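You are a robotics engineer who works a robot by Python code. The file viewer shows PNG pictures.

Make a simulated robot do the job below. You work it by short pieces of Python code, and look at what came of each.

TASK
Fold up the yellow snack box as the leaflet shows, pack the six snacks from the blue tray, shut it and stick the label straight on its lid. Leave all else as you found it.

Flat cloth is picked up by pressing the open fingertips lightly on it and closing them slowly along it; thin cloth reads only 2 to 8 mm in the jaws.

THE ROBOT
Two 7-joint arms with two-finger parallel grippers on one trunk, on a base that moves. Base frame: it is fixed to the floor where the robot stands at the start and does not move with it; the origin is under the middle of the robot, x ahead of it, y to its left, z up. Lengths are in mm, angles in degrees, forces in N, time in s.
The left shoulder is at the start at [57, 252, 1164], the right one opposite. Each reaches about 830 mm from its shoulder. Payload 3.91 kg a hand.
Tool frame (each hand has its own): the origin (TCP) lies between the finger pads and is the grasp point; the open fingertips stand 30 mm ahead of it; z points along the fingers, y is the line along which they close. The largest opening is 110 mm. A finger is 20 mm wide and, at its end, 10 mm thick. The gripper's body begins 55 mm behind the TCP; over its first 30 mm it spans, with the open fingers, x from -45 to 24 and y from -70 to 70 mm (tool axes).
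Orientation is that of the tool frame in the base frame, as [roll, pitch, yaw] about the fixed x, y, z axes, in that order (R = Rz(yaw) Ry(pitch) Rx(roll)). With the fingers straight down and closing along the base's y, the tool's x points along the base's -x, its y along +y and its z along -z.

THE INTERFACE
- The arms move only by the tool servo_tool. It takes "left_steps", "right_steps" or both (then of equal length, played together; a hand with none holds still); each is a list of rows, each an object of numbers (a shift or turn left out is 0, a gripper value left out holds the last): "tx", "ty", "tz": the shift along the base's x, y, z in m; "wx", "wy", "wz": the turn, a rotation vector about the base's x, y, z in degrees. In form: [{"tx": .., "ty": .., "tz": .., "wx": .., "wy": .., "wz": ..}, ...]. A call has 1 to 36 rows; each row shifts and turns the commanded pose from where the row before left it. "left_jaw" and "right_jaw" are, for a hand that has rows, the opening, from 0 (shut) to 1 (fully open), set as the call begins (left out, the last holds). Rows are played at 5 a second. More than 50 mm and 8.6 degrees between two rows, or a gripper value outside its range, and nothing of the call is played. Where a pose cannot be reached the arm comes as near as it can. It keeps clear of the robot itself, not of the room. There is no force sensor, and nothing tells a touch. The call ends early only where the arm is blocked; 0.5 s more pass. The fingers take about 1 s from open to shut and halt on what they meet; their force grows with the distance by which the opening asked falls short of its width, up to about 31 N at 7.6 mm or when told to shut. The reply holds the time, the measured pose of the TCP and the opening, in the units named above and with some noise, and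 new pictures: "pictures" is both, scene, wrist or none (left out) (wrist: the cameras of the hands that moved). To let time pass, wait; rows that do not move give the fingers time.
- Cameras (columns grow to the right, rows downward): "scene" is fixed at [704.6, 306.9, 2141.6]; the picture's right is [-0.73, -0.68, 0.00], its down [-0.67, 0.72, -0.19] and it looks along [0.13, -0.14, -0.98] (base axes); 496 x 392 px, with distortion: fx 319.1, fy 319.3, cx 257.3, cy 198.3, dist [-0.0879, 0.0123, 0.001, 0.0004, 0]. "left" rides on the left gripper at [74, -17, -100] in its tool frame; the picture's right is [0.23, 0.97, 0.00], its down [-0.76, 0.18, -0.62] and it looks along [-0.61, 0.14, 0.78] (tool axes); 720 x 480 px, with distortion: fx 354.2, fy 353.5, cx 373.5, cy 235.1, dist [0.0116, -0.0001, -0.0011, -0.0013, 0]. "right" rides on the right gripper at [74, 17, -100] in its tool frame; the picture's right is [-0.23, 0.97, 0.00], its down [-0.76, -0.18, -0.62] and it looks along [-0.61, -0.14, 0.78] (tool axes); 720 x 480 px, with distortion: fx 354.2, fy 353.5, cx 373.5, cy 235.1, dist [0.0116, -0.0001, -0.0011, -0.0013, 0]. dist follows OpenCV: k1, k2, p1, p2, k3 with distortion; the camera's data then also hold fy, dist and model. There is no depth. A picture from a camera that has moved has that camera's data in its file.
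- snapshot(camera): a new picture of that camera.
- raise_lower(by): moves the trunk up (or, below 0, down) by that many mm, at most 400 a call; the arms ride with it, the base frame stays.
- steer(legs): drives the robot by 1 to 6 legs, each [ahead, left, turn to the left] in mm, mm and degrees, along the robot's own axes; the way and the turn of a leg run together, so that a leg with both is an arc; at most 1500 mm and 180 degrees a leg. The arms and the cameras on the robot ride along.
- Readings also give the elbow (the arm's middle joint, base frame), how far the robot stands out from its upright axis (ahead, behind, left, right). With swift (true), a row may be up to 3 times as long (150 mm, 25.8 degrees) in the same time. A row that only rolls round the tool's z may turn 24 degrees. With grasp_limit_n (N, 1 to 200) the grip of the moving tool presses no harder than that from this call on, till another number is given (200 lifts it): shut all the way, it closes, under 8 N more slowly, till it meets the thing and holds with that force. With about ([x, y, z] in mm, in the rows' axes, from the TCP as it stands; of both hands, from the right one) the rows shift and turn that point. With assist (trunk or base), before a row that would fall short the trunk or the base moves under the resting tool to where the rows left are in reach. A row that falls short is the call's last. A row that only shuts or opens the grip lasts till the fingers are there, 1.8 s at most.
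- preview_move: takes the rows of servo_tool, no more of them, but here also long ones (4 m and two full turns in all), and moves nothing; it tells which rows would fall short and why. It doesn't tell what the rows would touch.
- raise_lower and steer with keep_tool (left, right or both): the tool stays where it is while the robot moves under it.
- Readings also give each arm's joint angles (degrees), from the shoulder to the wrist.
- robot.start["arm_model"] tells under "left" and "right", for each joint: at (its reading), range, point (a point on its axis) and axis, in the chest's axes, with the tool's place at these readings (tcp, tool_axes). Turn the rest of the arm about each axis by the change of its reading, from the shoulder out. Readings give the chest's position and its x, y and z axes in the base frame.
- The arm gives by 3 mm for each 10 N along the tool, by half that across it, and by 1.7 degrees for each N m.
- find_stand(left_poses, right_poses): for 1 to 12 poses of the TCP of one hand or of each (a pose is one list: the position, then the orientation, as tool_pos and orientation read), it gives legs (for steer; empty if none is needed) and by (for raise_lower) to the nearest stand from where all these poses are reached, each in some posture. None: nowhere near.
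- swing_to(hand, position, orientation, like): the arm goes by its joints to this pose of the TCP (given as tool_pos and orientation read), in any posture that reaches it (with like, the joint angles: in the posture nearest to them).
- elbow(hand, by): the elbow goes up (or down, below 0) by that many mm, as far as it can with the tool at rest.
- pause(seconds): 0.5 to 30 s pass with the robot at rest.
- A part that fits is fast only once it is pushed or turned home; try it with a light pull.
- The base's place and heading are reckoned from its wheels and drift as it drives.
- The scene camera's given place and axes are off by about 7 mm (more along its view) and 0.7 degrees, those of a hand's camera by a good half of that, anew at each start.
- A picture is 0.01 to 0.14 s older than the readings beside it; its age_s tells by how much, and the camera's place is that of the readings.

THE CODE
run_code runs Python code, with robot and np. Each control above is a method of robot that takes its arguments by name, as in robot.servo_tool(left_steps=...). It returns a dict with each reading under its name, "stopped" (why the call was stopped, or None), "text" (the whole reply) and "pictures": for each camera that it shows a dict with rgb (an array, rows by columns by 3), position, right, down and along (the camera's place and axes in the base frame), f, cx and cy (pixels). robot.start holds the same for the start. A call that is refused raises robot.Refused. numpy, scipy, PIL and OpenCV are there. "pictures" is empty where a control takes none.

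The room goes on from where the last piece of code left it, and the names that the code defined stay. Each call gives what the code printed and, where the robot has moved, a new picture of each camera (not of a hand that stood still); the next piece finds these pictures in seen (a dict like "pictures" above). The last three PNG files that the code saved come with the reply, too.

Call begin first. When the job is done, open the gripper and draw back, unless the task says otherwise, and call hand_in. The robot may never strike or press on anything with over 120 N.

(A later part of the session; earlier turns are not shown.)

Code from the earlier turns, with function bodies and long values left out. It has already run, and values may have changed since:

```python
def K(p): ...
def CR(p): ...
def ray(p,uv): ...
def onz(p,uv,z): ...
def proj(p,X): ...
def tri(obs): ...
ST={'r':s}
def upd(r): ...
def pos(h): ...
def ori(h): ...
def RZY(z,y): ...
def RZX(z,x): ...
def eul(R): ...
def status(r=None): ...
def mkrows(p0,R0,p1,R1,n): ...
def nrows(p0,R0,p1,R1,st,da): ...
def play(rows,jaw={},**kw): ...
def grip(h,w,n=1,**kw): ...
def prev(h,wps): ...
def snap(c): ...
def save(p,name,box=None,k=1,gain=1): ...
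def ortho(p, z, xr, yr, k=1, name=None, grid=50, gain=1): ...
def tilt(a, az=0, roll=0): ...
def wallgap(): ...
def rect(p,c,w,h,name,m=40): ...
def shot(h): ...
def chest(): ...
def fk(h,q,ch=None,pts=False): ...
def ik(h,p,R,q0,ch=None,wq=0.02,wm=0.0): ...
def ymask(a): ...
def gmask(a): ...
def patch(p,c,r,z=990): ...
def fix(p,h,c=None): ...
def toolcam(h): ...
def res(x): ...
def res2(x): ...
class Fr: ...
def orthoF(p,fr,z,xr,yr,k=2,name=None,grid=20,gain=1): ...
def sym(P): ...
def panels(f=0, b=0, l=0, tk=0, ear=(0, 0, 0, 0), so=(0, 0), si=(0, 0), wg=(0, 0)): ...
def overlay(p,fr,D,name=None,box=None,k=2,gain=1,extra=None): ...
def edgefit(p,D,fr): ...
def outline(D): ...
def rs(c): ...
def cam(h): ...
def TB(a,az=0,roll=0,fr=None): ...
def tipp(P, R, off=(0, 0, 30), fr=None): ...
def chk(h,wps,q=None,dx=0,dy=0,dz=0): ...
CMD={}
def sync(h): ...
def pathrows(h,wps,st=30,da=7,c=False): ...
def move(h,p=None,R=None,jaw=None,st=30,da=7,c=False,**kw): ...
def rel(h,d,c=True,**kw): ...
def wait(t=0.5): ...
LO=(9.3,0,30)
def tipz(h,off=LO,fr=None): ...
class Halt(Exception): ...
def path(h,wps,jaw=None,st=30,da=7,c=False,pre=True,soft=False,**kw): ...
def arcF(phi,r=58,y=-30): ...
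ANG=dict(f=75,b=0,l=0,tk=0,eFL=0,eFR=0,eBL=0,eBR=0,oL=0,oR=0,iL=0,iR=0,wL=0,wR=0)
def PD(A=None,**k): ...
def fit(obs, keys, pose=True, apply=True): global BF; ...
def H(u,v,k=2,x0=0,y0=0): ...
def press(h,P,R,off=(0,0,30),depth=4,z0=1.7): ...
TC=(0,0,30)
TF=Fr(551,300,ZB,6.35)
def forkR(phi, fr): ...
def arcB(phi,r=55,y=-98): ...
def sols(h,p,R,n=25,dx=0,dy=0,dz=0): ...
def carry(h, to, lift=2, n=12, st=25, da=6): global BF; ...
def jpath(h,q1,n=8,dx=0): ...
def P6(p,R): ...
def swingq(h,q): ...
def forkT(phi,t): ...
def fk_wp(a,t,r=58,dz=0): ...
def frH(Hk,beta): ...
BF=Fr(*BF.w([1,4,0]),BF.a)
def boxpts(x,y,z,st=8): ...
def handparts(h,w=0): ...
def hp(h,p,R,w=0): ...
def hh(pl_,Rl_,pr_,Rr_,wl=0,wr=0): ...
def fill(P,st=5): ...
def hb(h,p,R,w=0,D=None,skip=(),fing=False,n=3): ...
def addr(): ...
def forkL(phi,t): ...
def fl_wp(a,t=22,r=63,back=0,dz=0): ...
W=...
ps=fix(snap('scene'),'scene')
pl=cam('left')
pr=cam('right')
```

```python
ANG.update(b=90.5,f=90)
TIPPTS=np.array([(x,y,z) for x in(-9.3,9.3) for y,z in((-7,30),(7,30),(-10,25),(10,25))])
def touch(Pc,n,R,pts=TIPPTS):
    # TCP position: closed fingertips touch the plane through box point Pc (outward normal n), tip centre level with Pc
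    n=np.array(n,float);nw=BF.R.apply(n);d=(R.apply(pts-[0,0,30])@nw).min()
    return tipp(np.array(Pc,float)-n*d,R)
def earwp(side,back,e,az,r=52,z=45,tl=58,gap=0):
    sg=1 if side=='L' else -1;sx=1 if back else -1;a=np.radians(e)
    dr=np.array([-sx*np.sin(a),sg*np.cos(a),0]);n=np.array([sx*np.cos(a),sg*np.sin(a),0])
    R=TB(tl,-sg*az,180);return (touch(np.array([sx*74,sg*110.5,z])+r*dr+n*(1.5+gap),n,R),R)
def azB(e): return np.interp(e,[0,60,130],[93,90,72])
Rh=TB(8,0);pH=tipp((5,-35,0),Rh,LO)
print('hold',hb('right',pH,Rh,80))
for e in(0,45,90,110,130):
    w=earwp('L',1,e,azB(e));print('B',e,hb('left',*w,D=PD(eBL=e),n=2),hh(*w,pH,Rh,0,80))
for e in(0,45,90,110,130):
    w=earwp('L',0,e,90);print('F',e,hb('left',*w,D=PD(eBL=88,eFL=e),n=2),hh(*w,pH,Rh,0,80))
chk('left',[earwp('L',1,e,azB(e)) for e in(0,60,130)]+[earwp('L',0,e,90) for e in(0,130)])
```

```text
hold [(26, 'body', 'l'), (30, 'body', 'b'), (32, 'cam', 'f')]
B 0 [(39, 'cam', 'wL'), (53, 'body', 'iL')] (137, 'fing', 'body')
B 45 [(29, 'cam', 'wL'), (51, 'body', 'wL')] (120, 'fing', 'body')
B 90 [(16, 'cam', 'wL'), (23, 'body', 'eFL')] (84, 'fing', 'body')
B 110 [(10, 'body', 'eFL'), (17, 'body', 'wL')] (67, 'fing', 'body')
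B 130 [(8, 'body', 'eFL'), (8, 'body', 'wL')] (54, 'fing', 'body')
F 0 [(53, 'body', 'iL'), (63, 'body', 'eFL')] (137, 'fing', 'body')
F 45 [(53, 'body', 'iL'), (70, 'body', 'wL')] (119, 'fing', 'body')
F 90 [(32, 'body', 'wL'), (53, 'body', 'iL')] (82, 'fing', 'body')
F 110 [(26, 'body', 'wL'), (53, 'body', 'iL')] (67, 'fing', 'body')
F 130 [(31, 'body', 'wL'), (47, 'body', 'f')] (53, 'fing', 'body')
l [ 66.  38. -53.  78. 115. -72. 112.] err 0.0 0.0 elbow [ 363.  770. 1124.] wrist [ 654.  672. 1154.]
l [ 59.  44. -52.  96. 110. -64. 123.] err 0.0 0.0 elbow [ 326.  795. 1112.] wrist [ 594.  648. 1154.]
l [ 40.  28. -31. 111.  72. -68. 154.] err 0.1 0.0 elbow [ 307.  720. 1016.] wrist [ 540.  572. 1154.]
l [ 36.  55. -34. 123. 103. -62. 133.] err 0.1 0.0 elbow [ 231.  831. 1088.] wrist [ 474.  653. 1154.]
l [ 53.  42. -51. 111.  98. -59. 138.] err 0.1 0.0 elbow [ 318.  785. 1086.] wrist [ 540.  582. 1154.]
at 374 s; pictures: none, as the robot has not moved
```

```python
path('left',[fl_wp(90,back=95)],c=True,st=20);grip('left',0)
path('right',[(tipp((-10,-150,130),TB(10,10)),TB(10,10)),(tipp((5,-35,105),Rh,LO),Rh)],jaw=80)
press('right',(5,-35),Rh,LO,depth=4,z0=1)
path('left',[earwp('L',1,0,93,r=95,gap=12),earwp('L',1,0,93,gap=10)],st=15);wait();sync('left')
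path('left',[earwp('L',1,e,azB(e)) for e in (0,12,24,36,48,60,72,84,96,106,116,124,130)],c=True);wait()
pr=cam('right');overlay(pr,BF,PD(eBL=130),'a.png')
path('left',[earwp('L',1,e,azB(e)) for e in (120,108,96,84,70,60)],c=True);wait()
pr=cam('right');overlay(pr,BF,PD(eBL=88),'b.png')
pl=cam('left');overlay(pl,BF,PD(eBL=88),'c.png')
```

```text
press right [  5.5 -35.3   0.7]
at 391 s; pictures: scene, right, left, a.png, b.png, c.png
```

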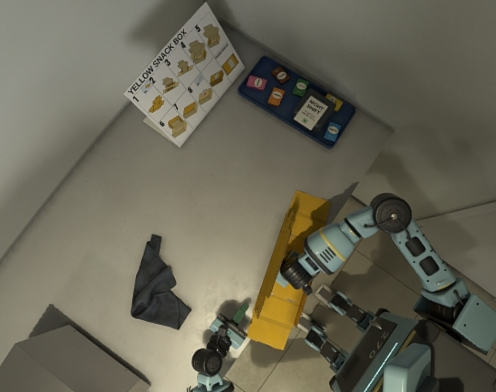

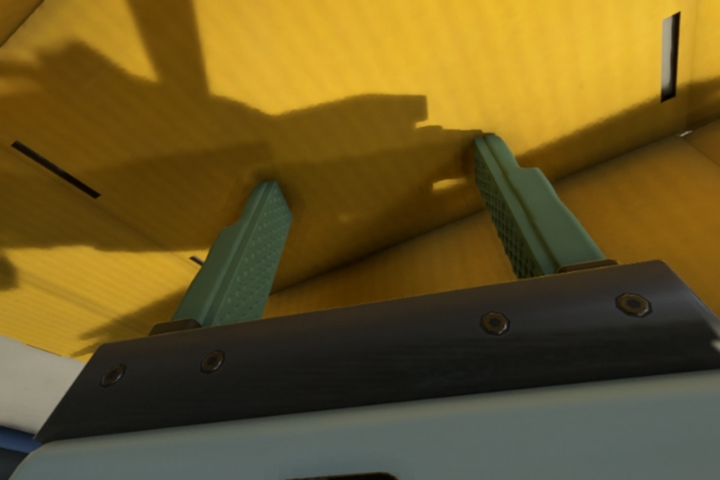

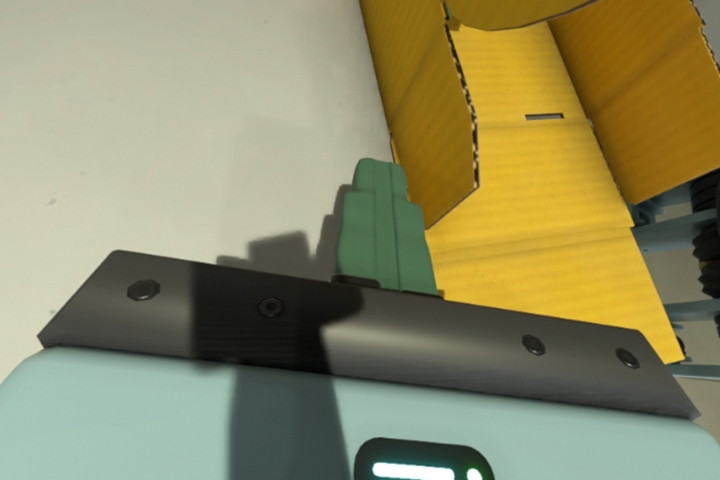

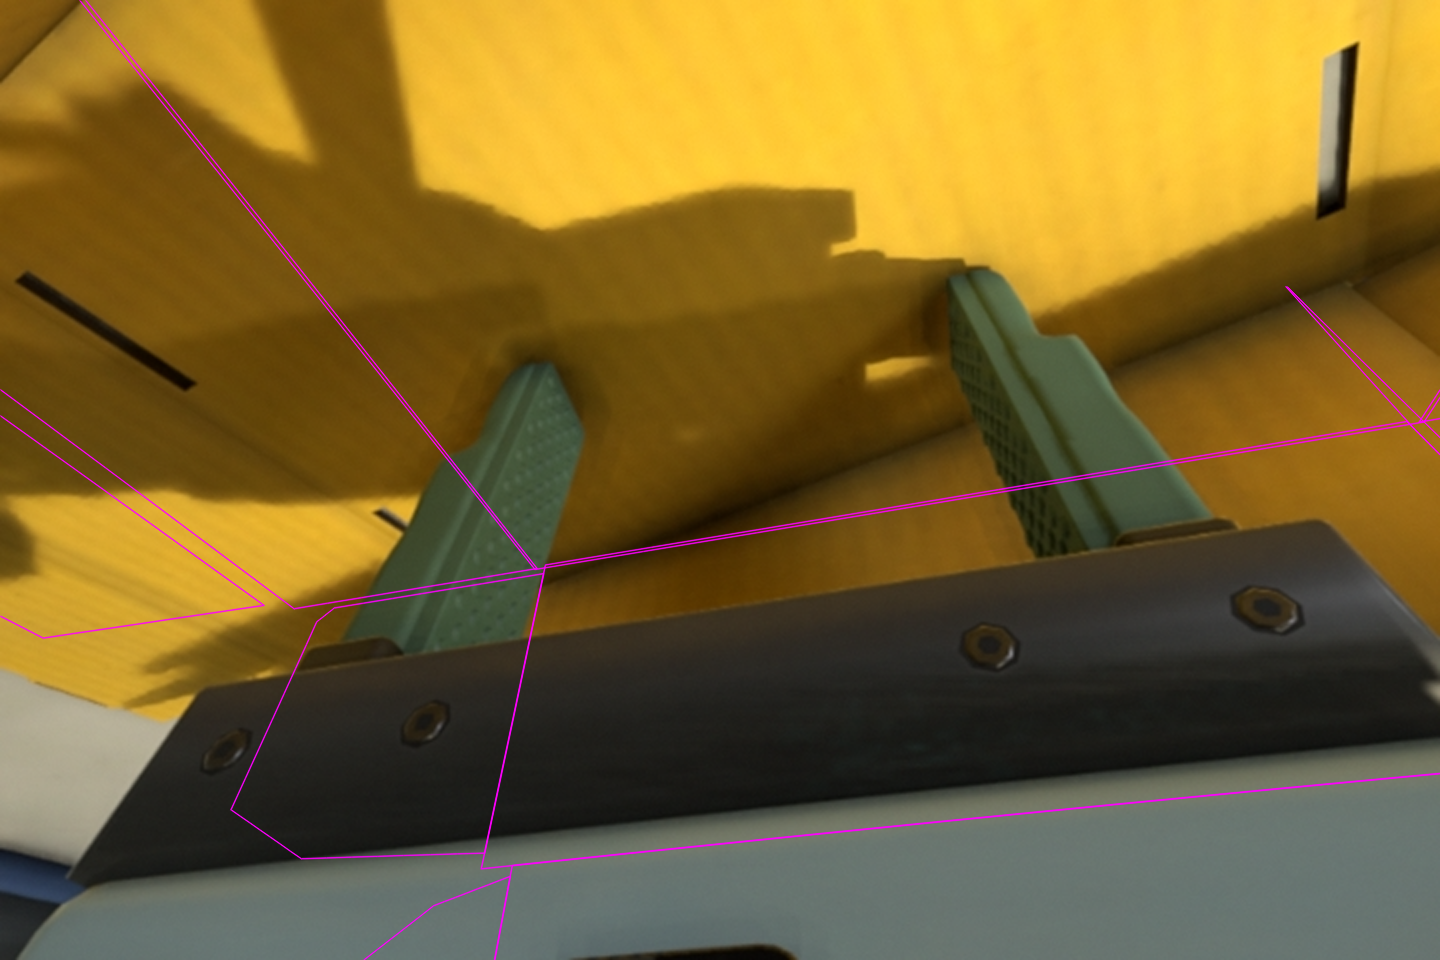

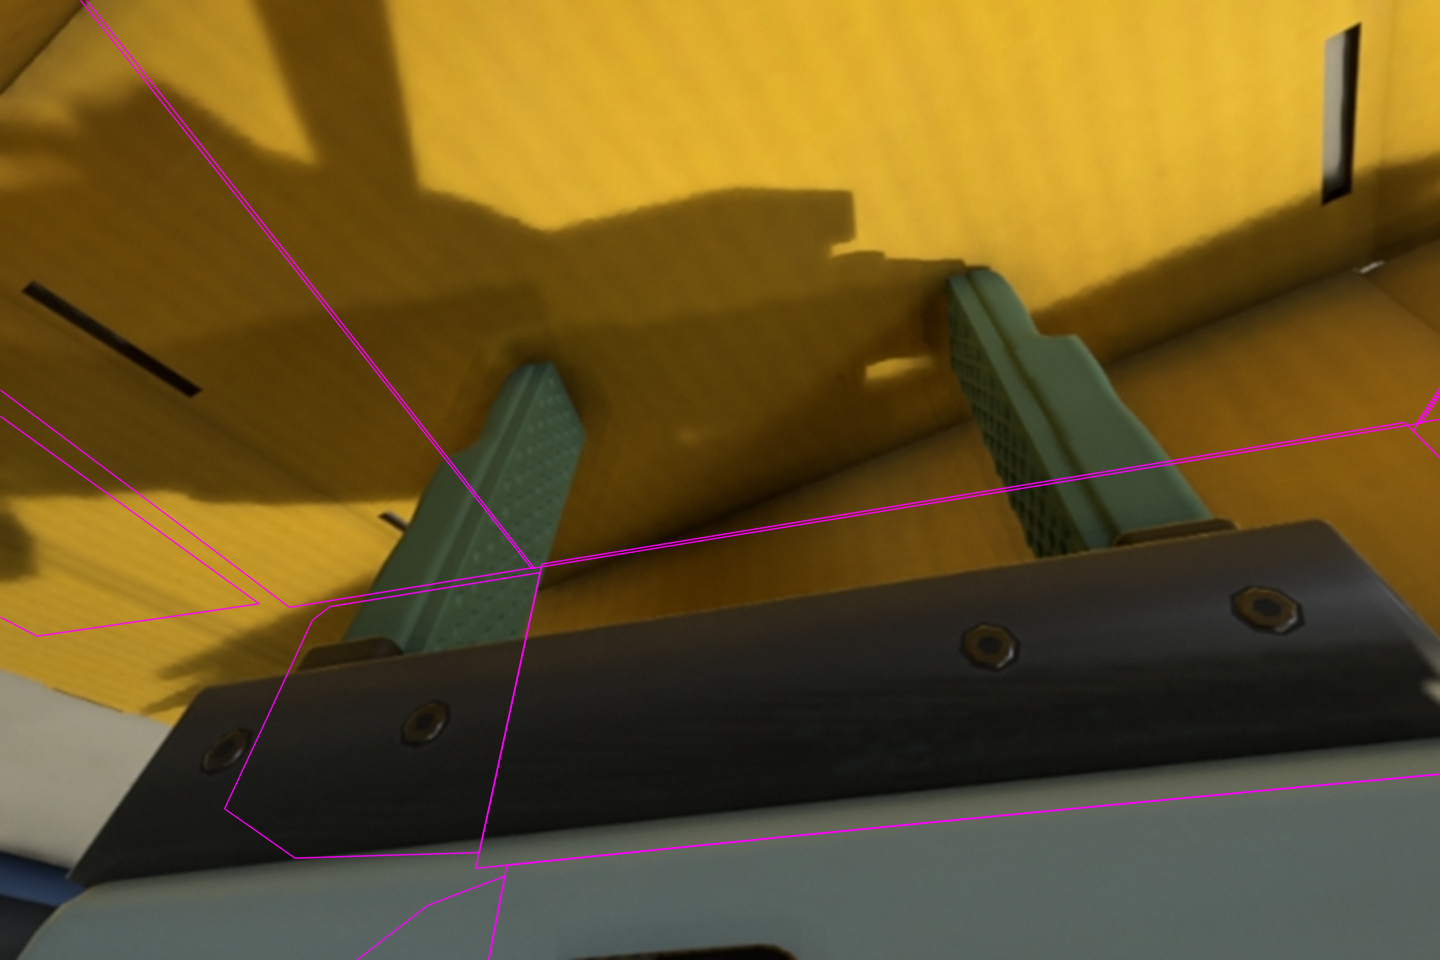

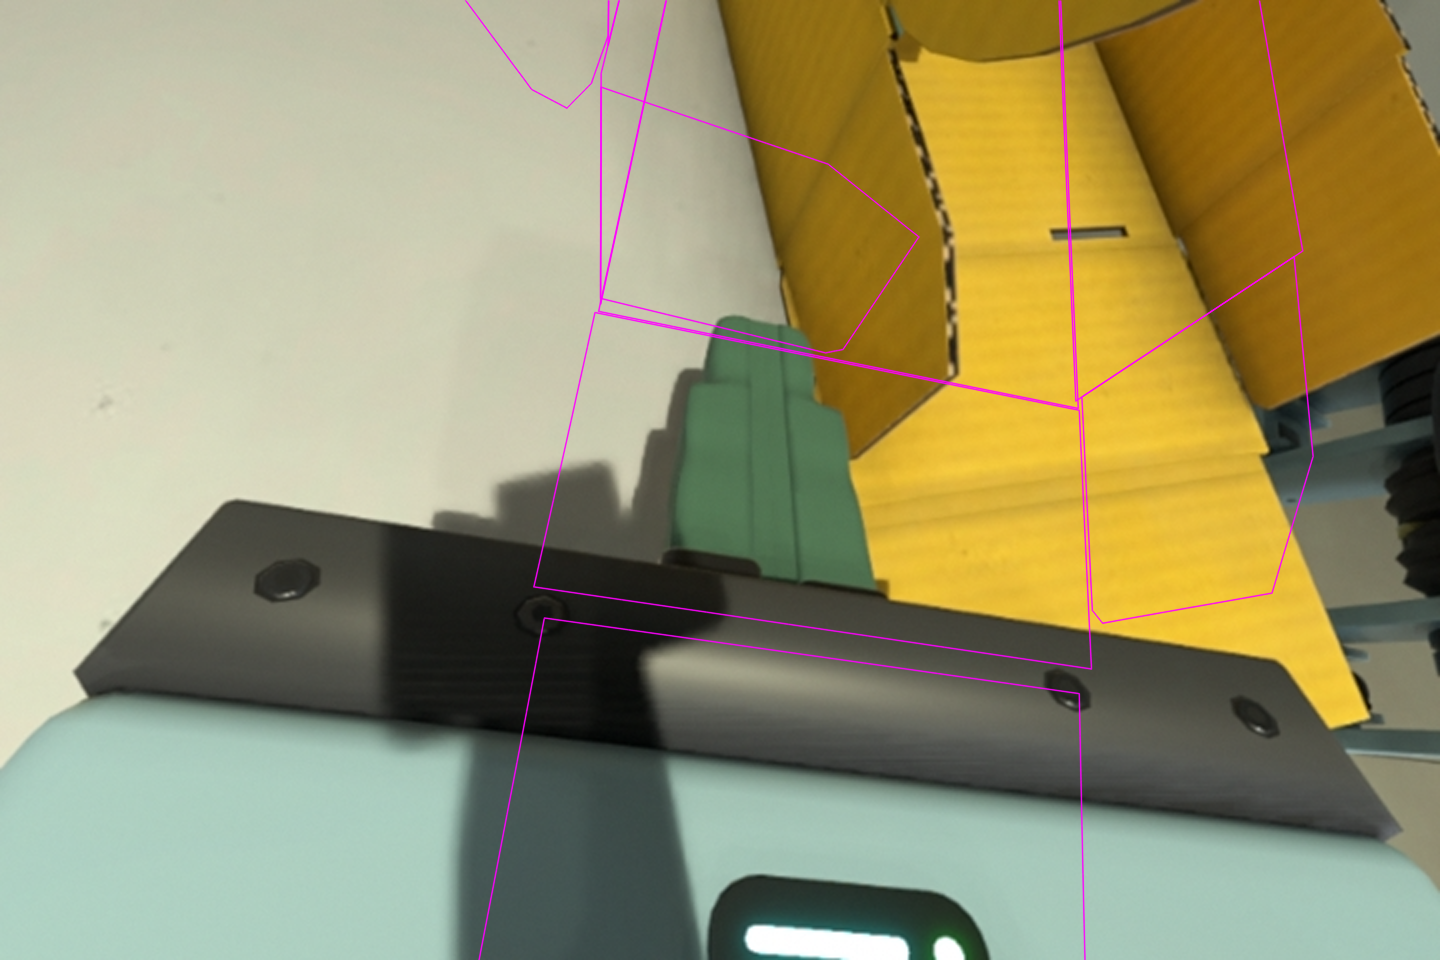

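```python
move('left',pos('left')+BF.R.apply([40,90,60]),None)
move('left',pos('left')+BF.R.apply([-40,0,60]),TB(40,-90,180))
rel('right',[0,0,110],st=20)
Rv=TB(15,10);move('right',tipp((-70,-20,140),Rv),Rv,jaw=110)
pr=cam('right');overlay(pr,BF,PD(),'a.png')
ps=fix(snap('scene'),'scene');overlay(ps,BF,PD(),'b.png',(180,180,370,370),5,1.2)
```

```text
at 398 s; pictures: scene, right, left, a.png, b.png
```

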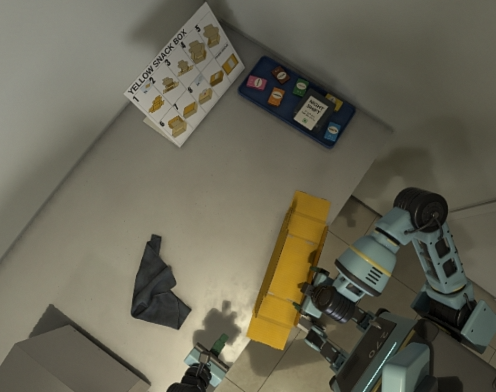

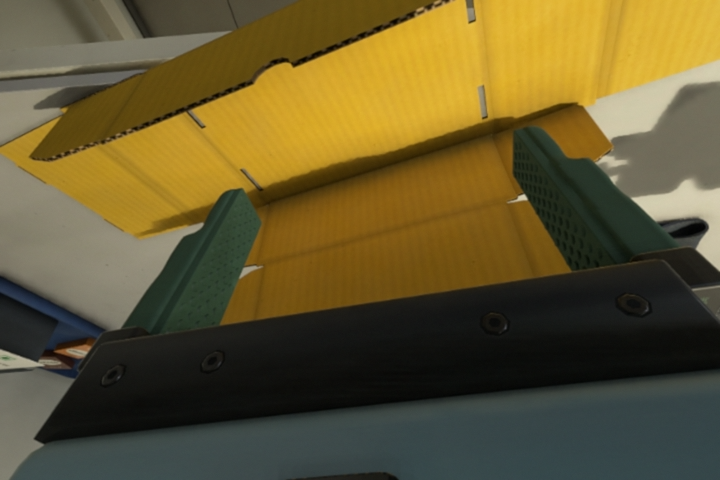

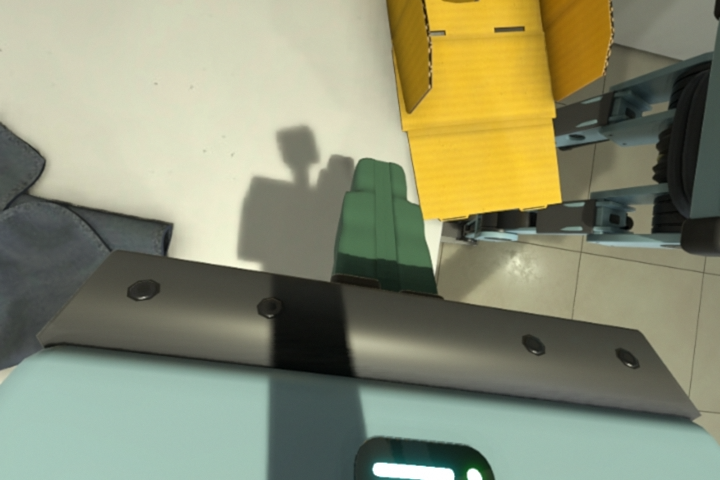

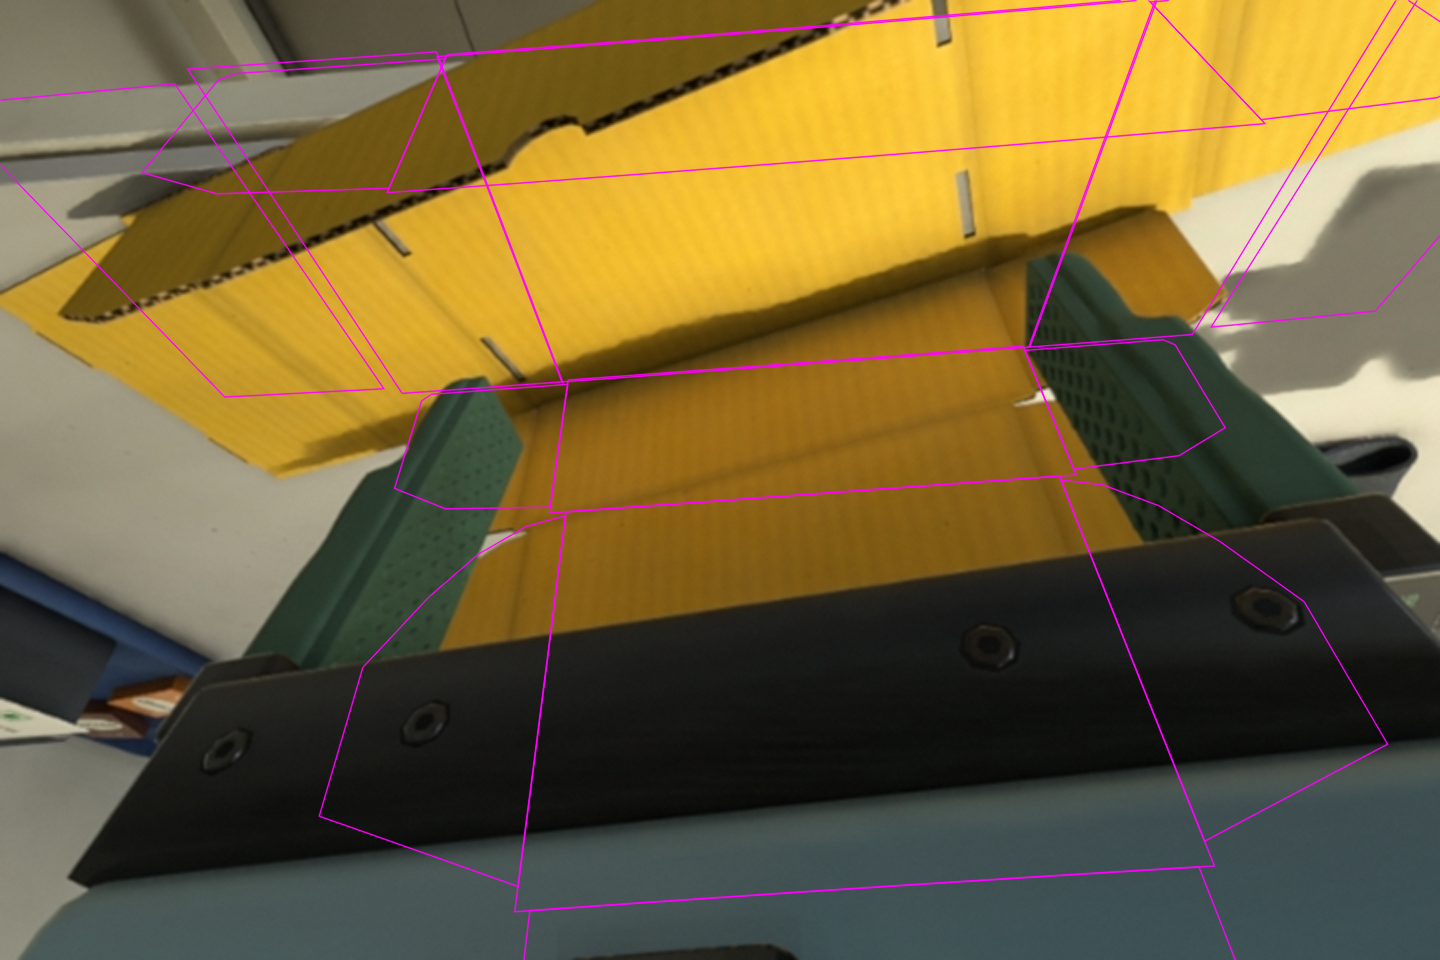

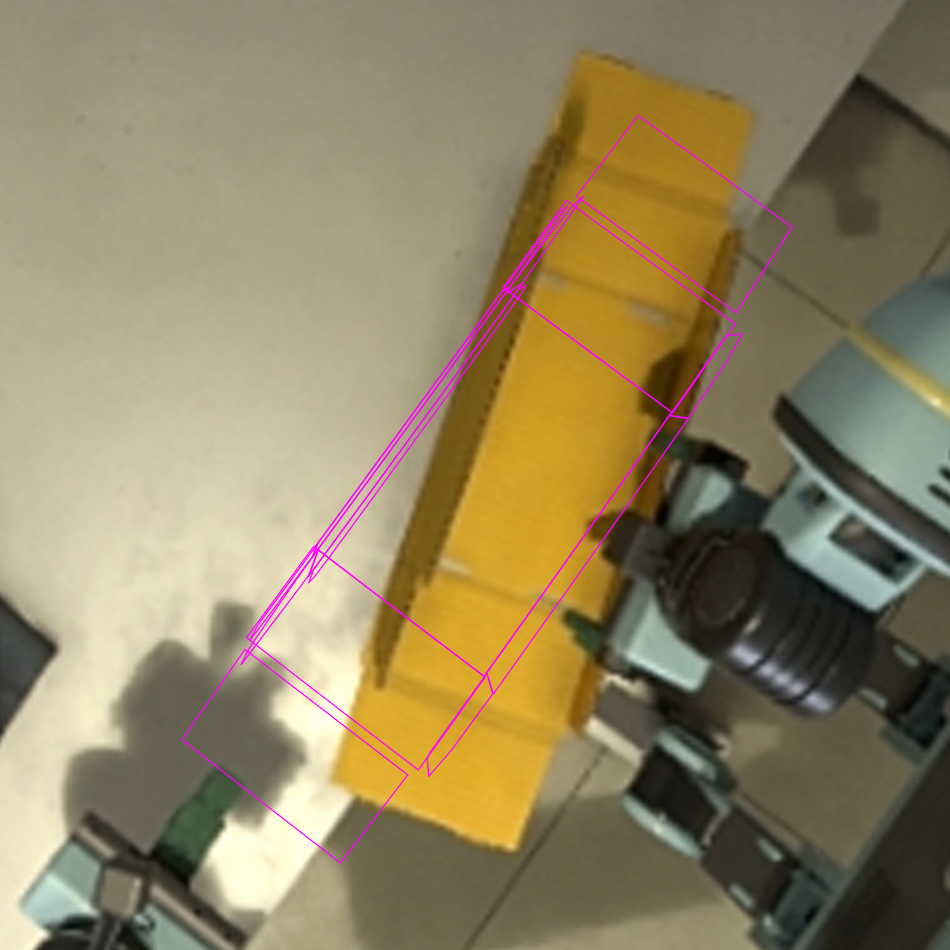

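```python
pl=cam('left')
fit([(pr,None,(54,-107,0),H(521,379)),(pr,None,(24,-107,0),H(485,339)),(pr,None,(-24,-107,0),H(407,254)),(pr,None,(54,107,0),H(969,236)),(pr,None,(24,107,0),H(962,172)),(pr,None,(-24,107,0),H(944,43)),(pr,'iR',2,H(278,476)),(pr,'f',1,H(205,286)),(pr,'eBL',3,H(1226,294)),(pr,'l',3,H(1015,404)),(pr,'l',0,H(524,534)),(pl,'eBL',3,(430,88)),(ps,'t',3,H(497,420,5,180,180))][:-1],['f','b','eBL'])
print(TF.l(BF.o),BF.a)
overlay(ps,BF,PD(),'b.png',(180,180,370,370),5,1.2)
Rp=TB(20,90,180)
W=[(tipp((-74,20,130),TB(5,-45)),TB(5,-45)),(tipp((-74,40,105),Rp),Rp)];chk('right',W)
path('right',W,jaw=50);wait()
pr=cam('right');overlay(pr,BF,PD(),'a.png')
```

```text
shift [ -6.4 -47.1  17.1] {'f': 90.3, 'b': 92.4, 'eBL': 5.7} res [-0.   0.5 -1.  -0.3 -0.6  0.2  0.4  0.1  0.1  0.2  0.5  0.1 -0.2  1.  -0.3  0.4  0.9 -0.6  0.2  0.1  0.5 -0.8 -0.7 -1. ]
[ 36.4 -36.1   0. ] 23.484042356327222
r [ 123.   28. -100.  120.  -75.   83.  -63.] err 0.0 0.0 elbow [ 493.  -42. 1380.] wrist [ 498.  264. 1342.]
r [108.  39. -92. 120. -72.  72. -28.] err 0.0 0.0 elbow [ 492.  -99. 1300.] wrist [ 537.  206. 1304.]
at 403 s; pictures: scene, right, b.png, a.png
```

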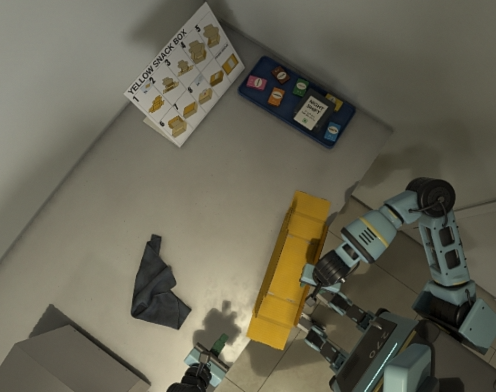

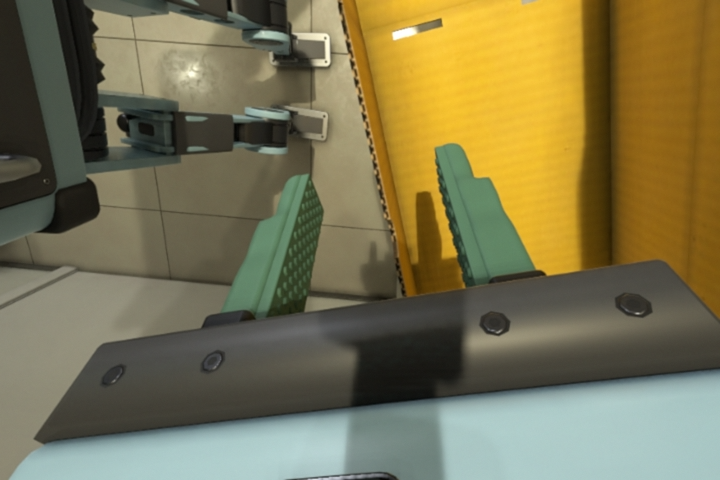

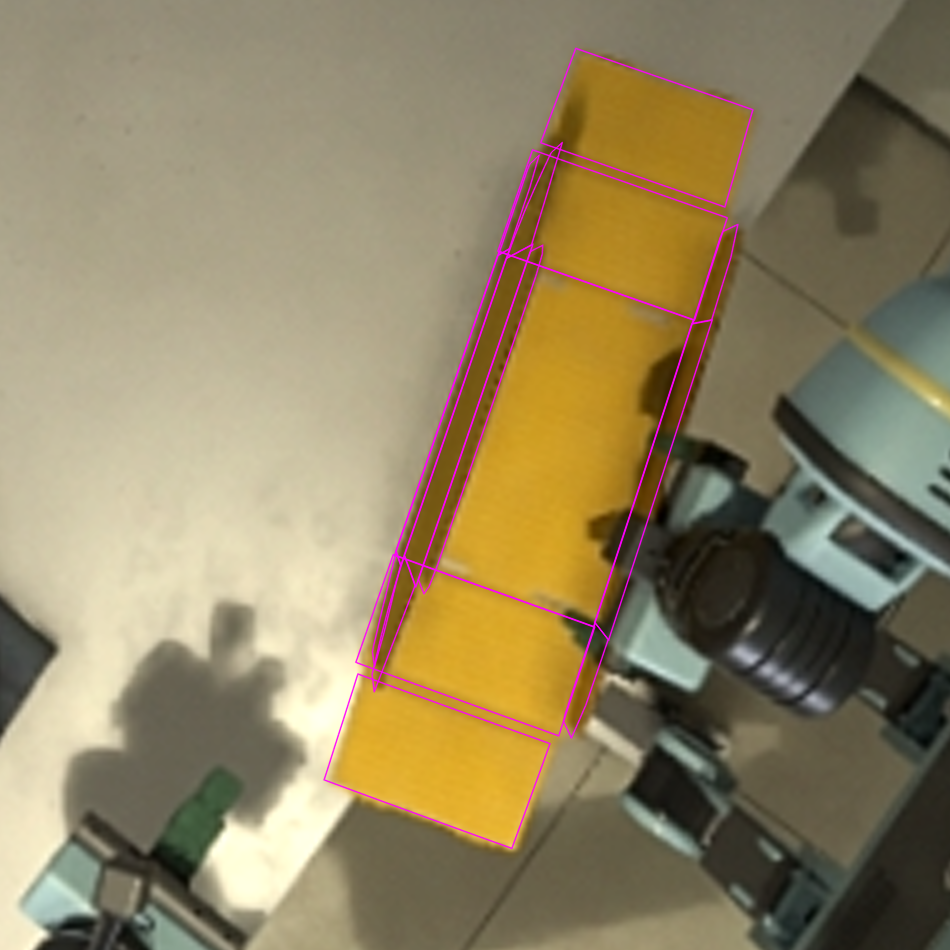

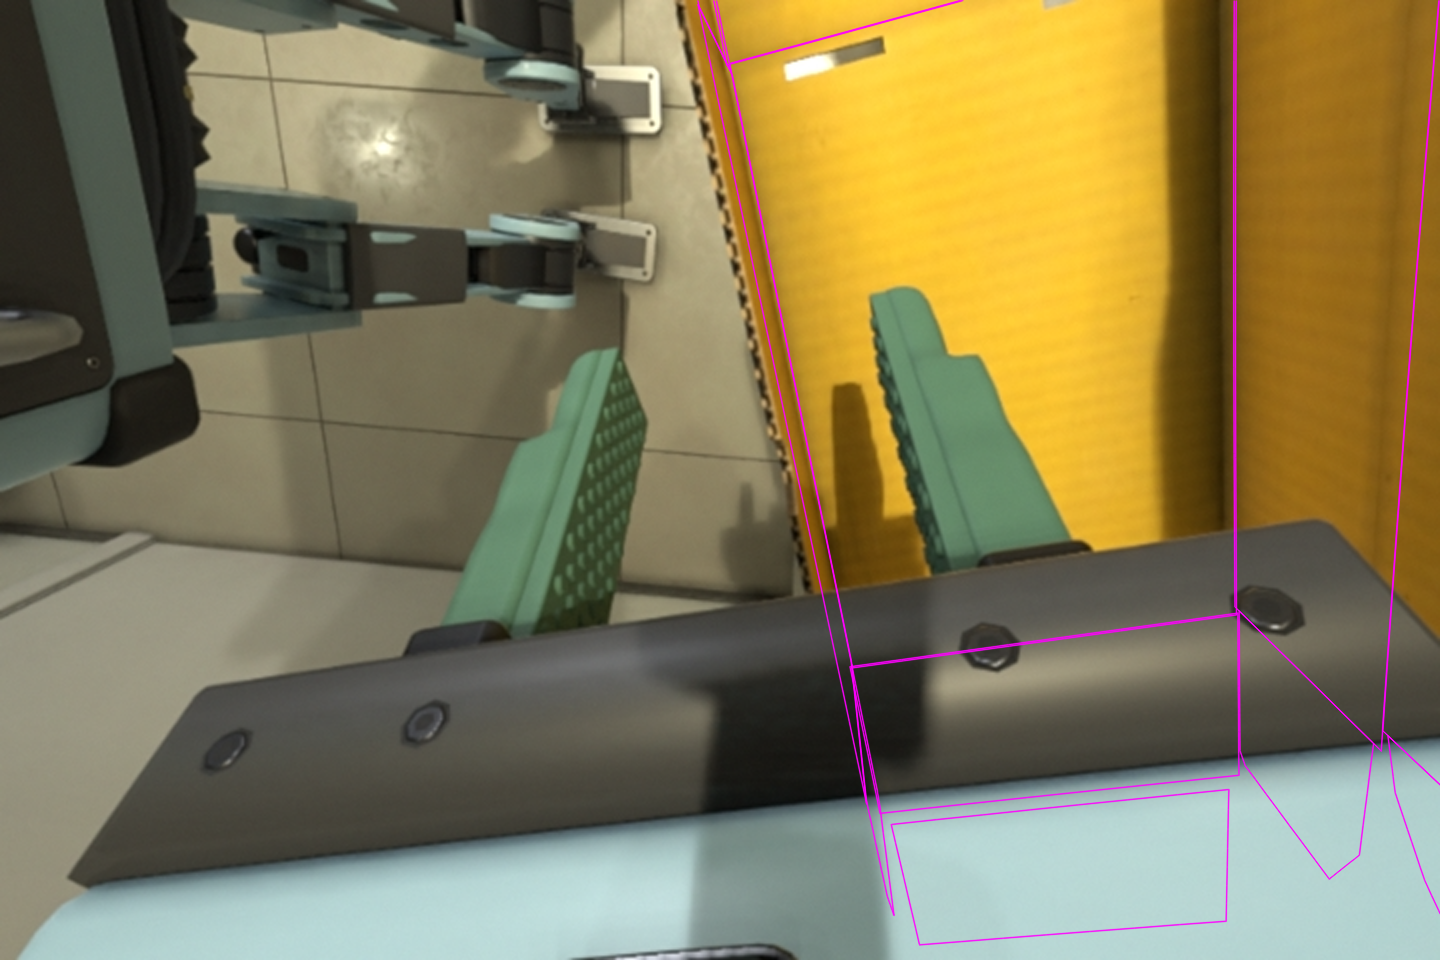

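```python
move('right',tipp((-75.5,48,28),Rp),Rp,st=20);grip('right',0);print(ST['r']['right_width']);sync('right')
carry('right',Fr(*TF.w([70,10,0]),6.35),n=8,lift=1.5)
for e in(90,110,130): print(hh(*earwp('L',1,e,azB(e)),*CMD['right']),hh(*earwp('L',0,e,90),*CMD['right']))
path('left',[earwp('L',1,0,93,r=120,z=70,gap=14),earwp('L',1,0,93,r=95,gap=14)],st=20)
pl=cam('left');overlay(pl,BF,PD(),'c.png')
```

```text
2.8
(75, 'cam', 'cam') (62, 'cam', 'cam')
(59, 'cam', 'cam') (47, 'cam', 'cam')
(49, 'cam', 'cam') (32, 'cam', 'cam')
at 410 s; pictures: scene, right, left, c.png
```

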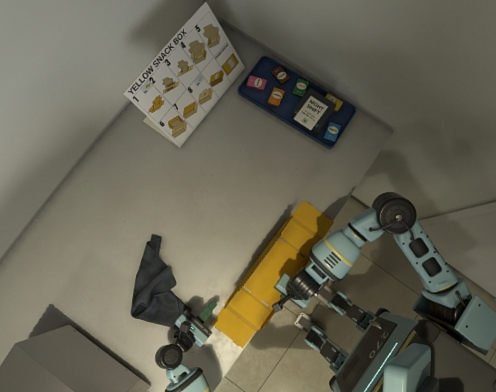

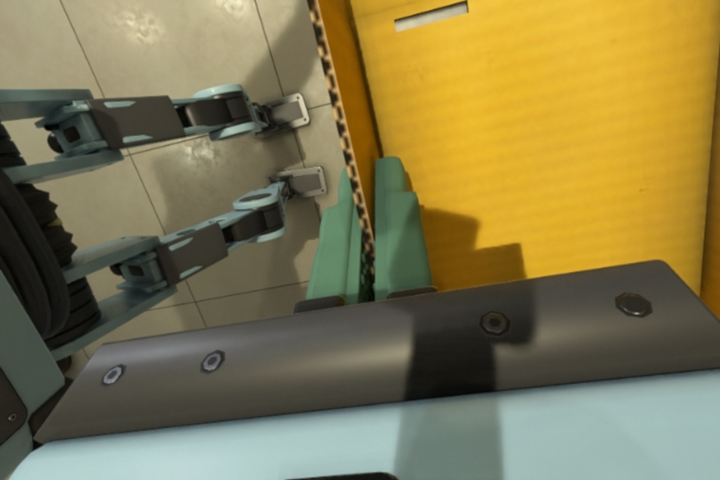

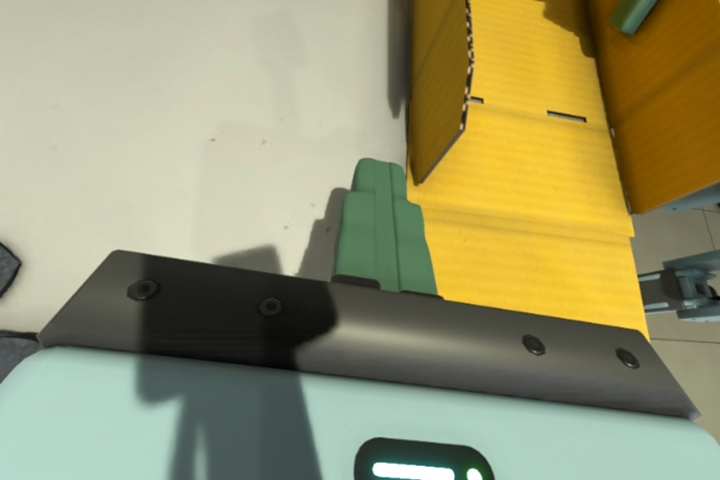

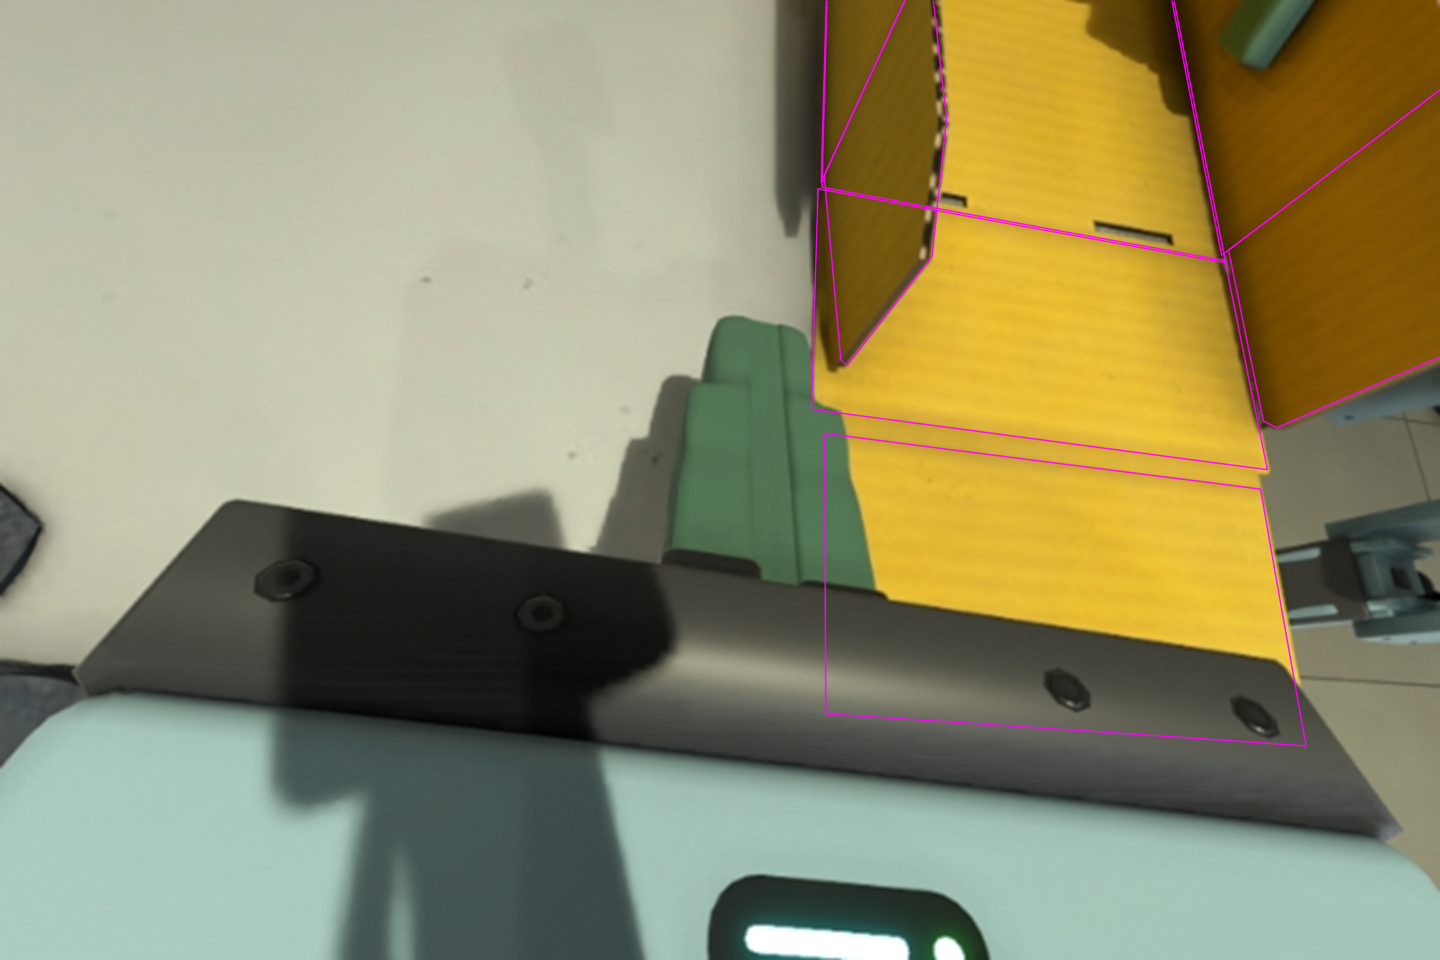

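```python
def zE(e): return np.interp(e,[0,90,130],[24,42,46])
def ewB(side,e,**k): return earwp(side,1,e,azB(e),r=55,z=zE(e),**k)
path('left',[ewB('L',0,gap=10)],st=15);wait();sync('left')
path('left',[ewB('L',e) for e in (0,10,20,30,40,50,60)],c=True);wait()
pl=cam('left');overlay(pl,BF,PD(eBL=60),'c.png');print(ST['r']['right_width'])
```

```text
2.8
at 415 s; pictures: scene, left, c.png
```

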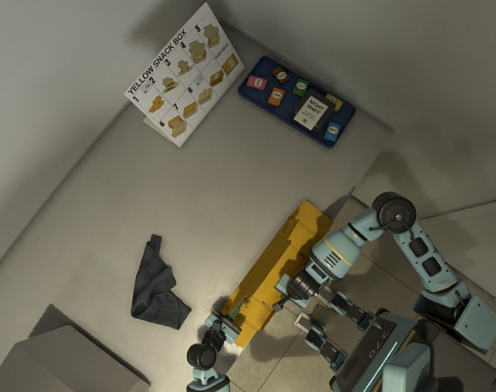

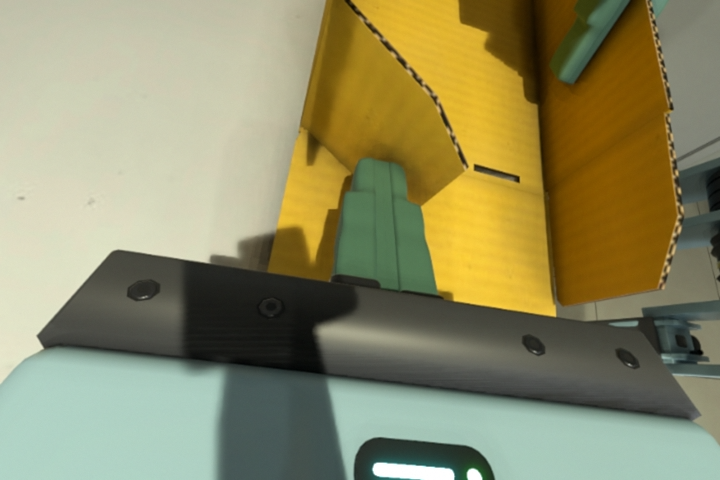

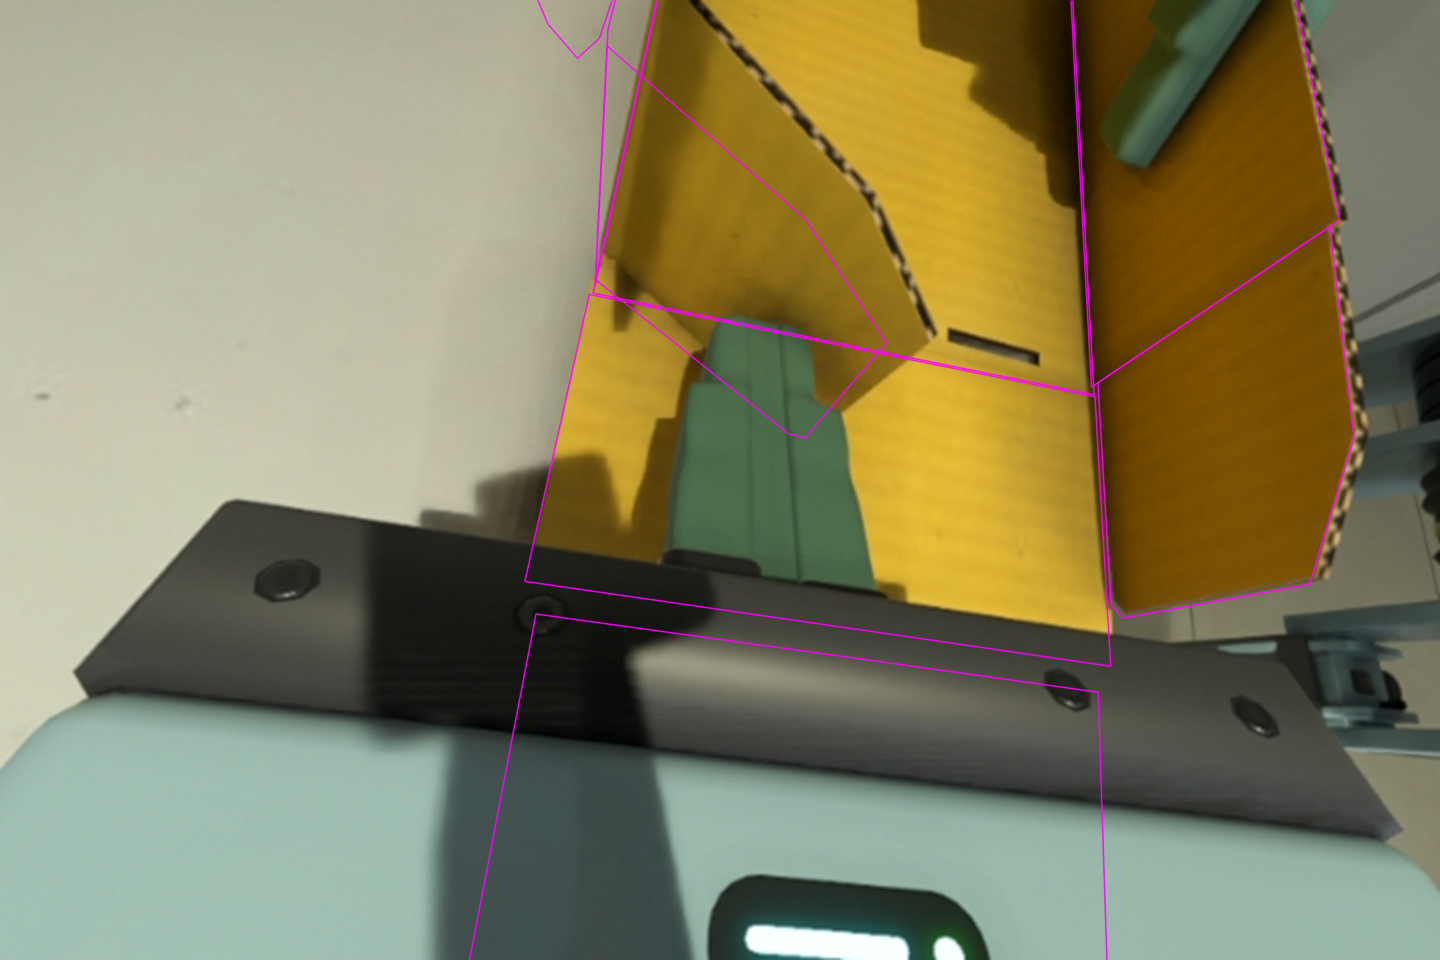

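```python
def ewB(side,e,z=45,**k): return earwp(side,1,e,azB(e),r=54,z=z,**k)
path('left',[ewB('L',50,z=30),ewB('L',35,z=26),ewB('L',20,z=26,gap=4),ewB('L',20,gap=6)],c=True);
path('left',[ewB('L',e) for e in (30,42,54,66,78,90,100,110,118,125,130)],c=True);wait()
pl=cam('left');overlay(pl,BF,PD(eBL=130),'a.png')
path('left',[ewB('L',e) for e in (120,108,96,84,70,60)],c=True);wait()
pl=cam('left');overlay(pl,BF,PD(eBL=87),'c.png');print(ST['r']['right_width'])
```

```text
2.8
at 422 s; pictures: scene, left, a.png, c.png
```

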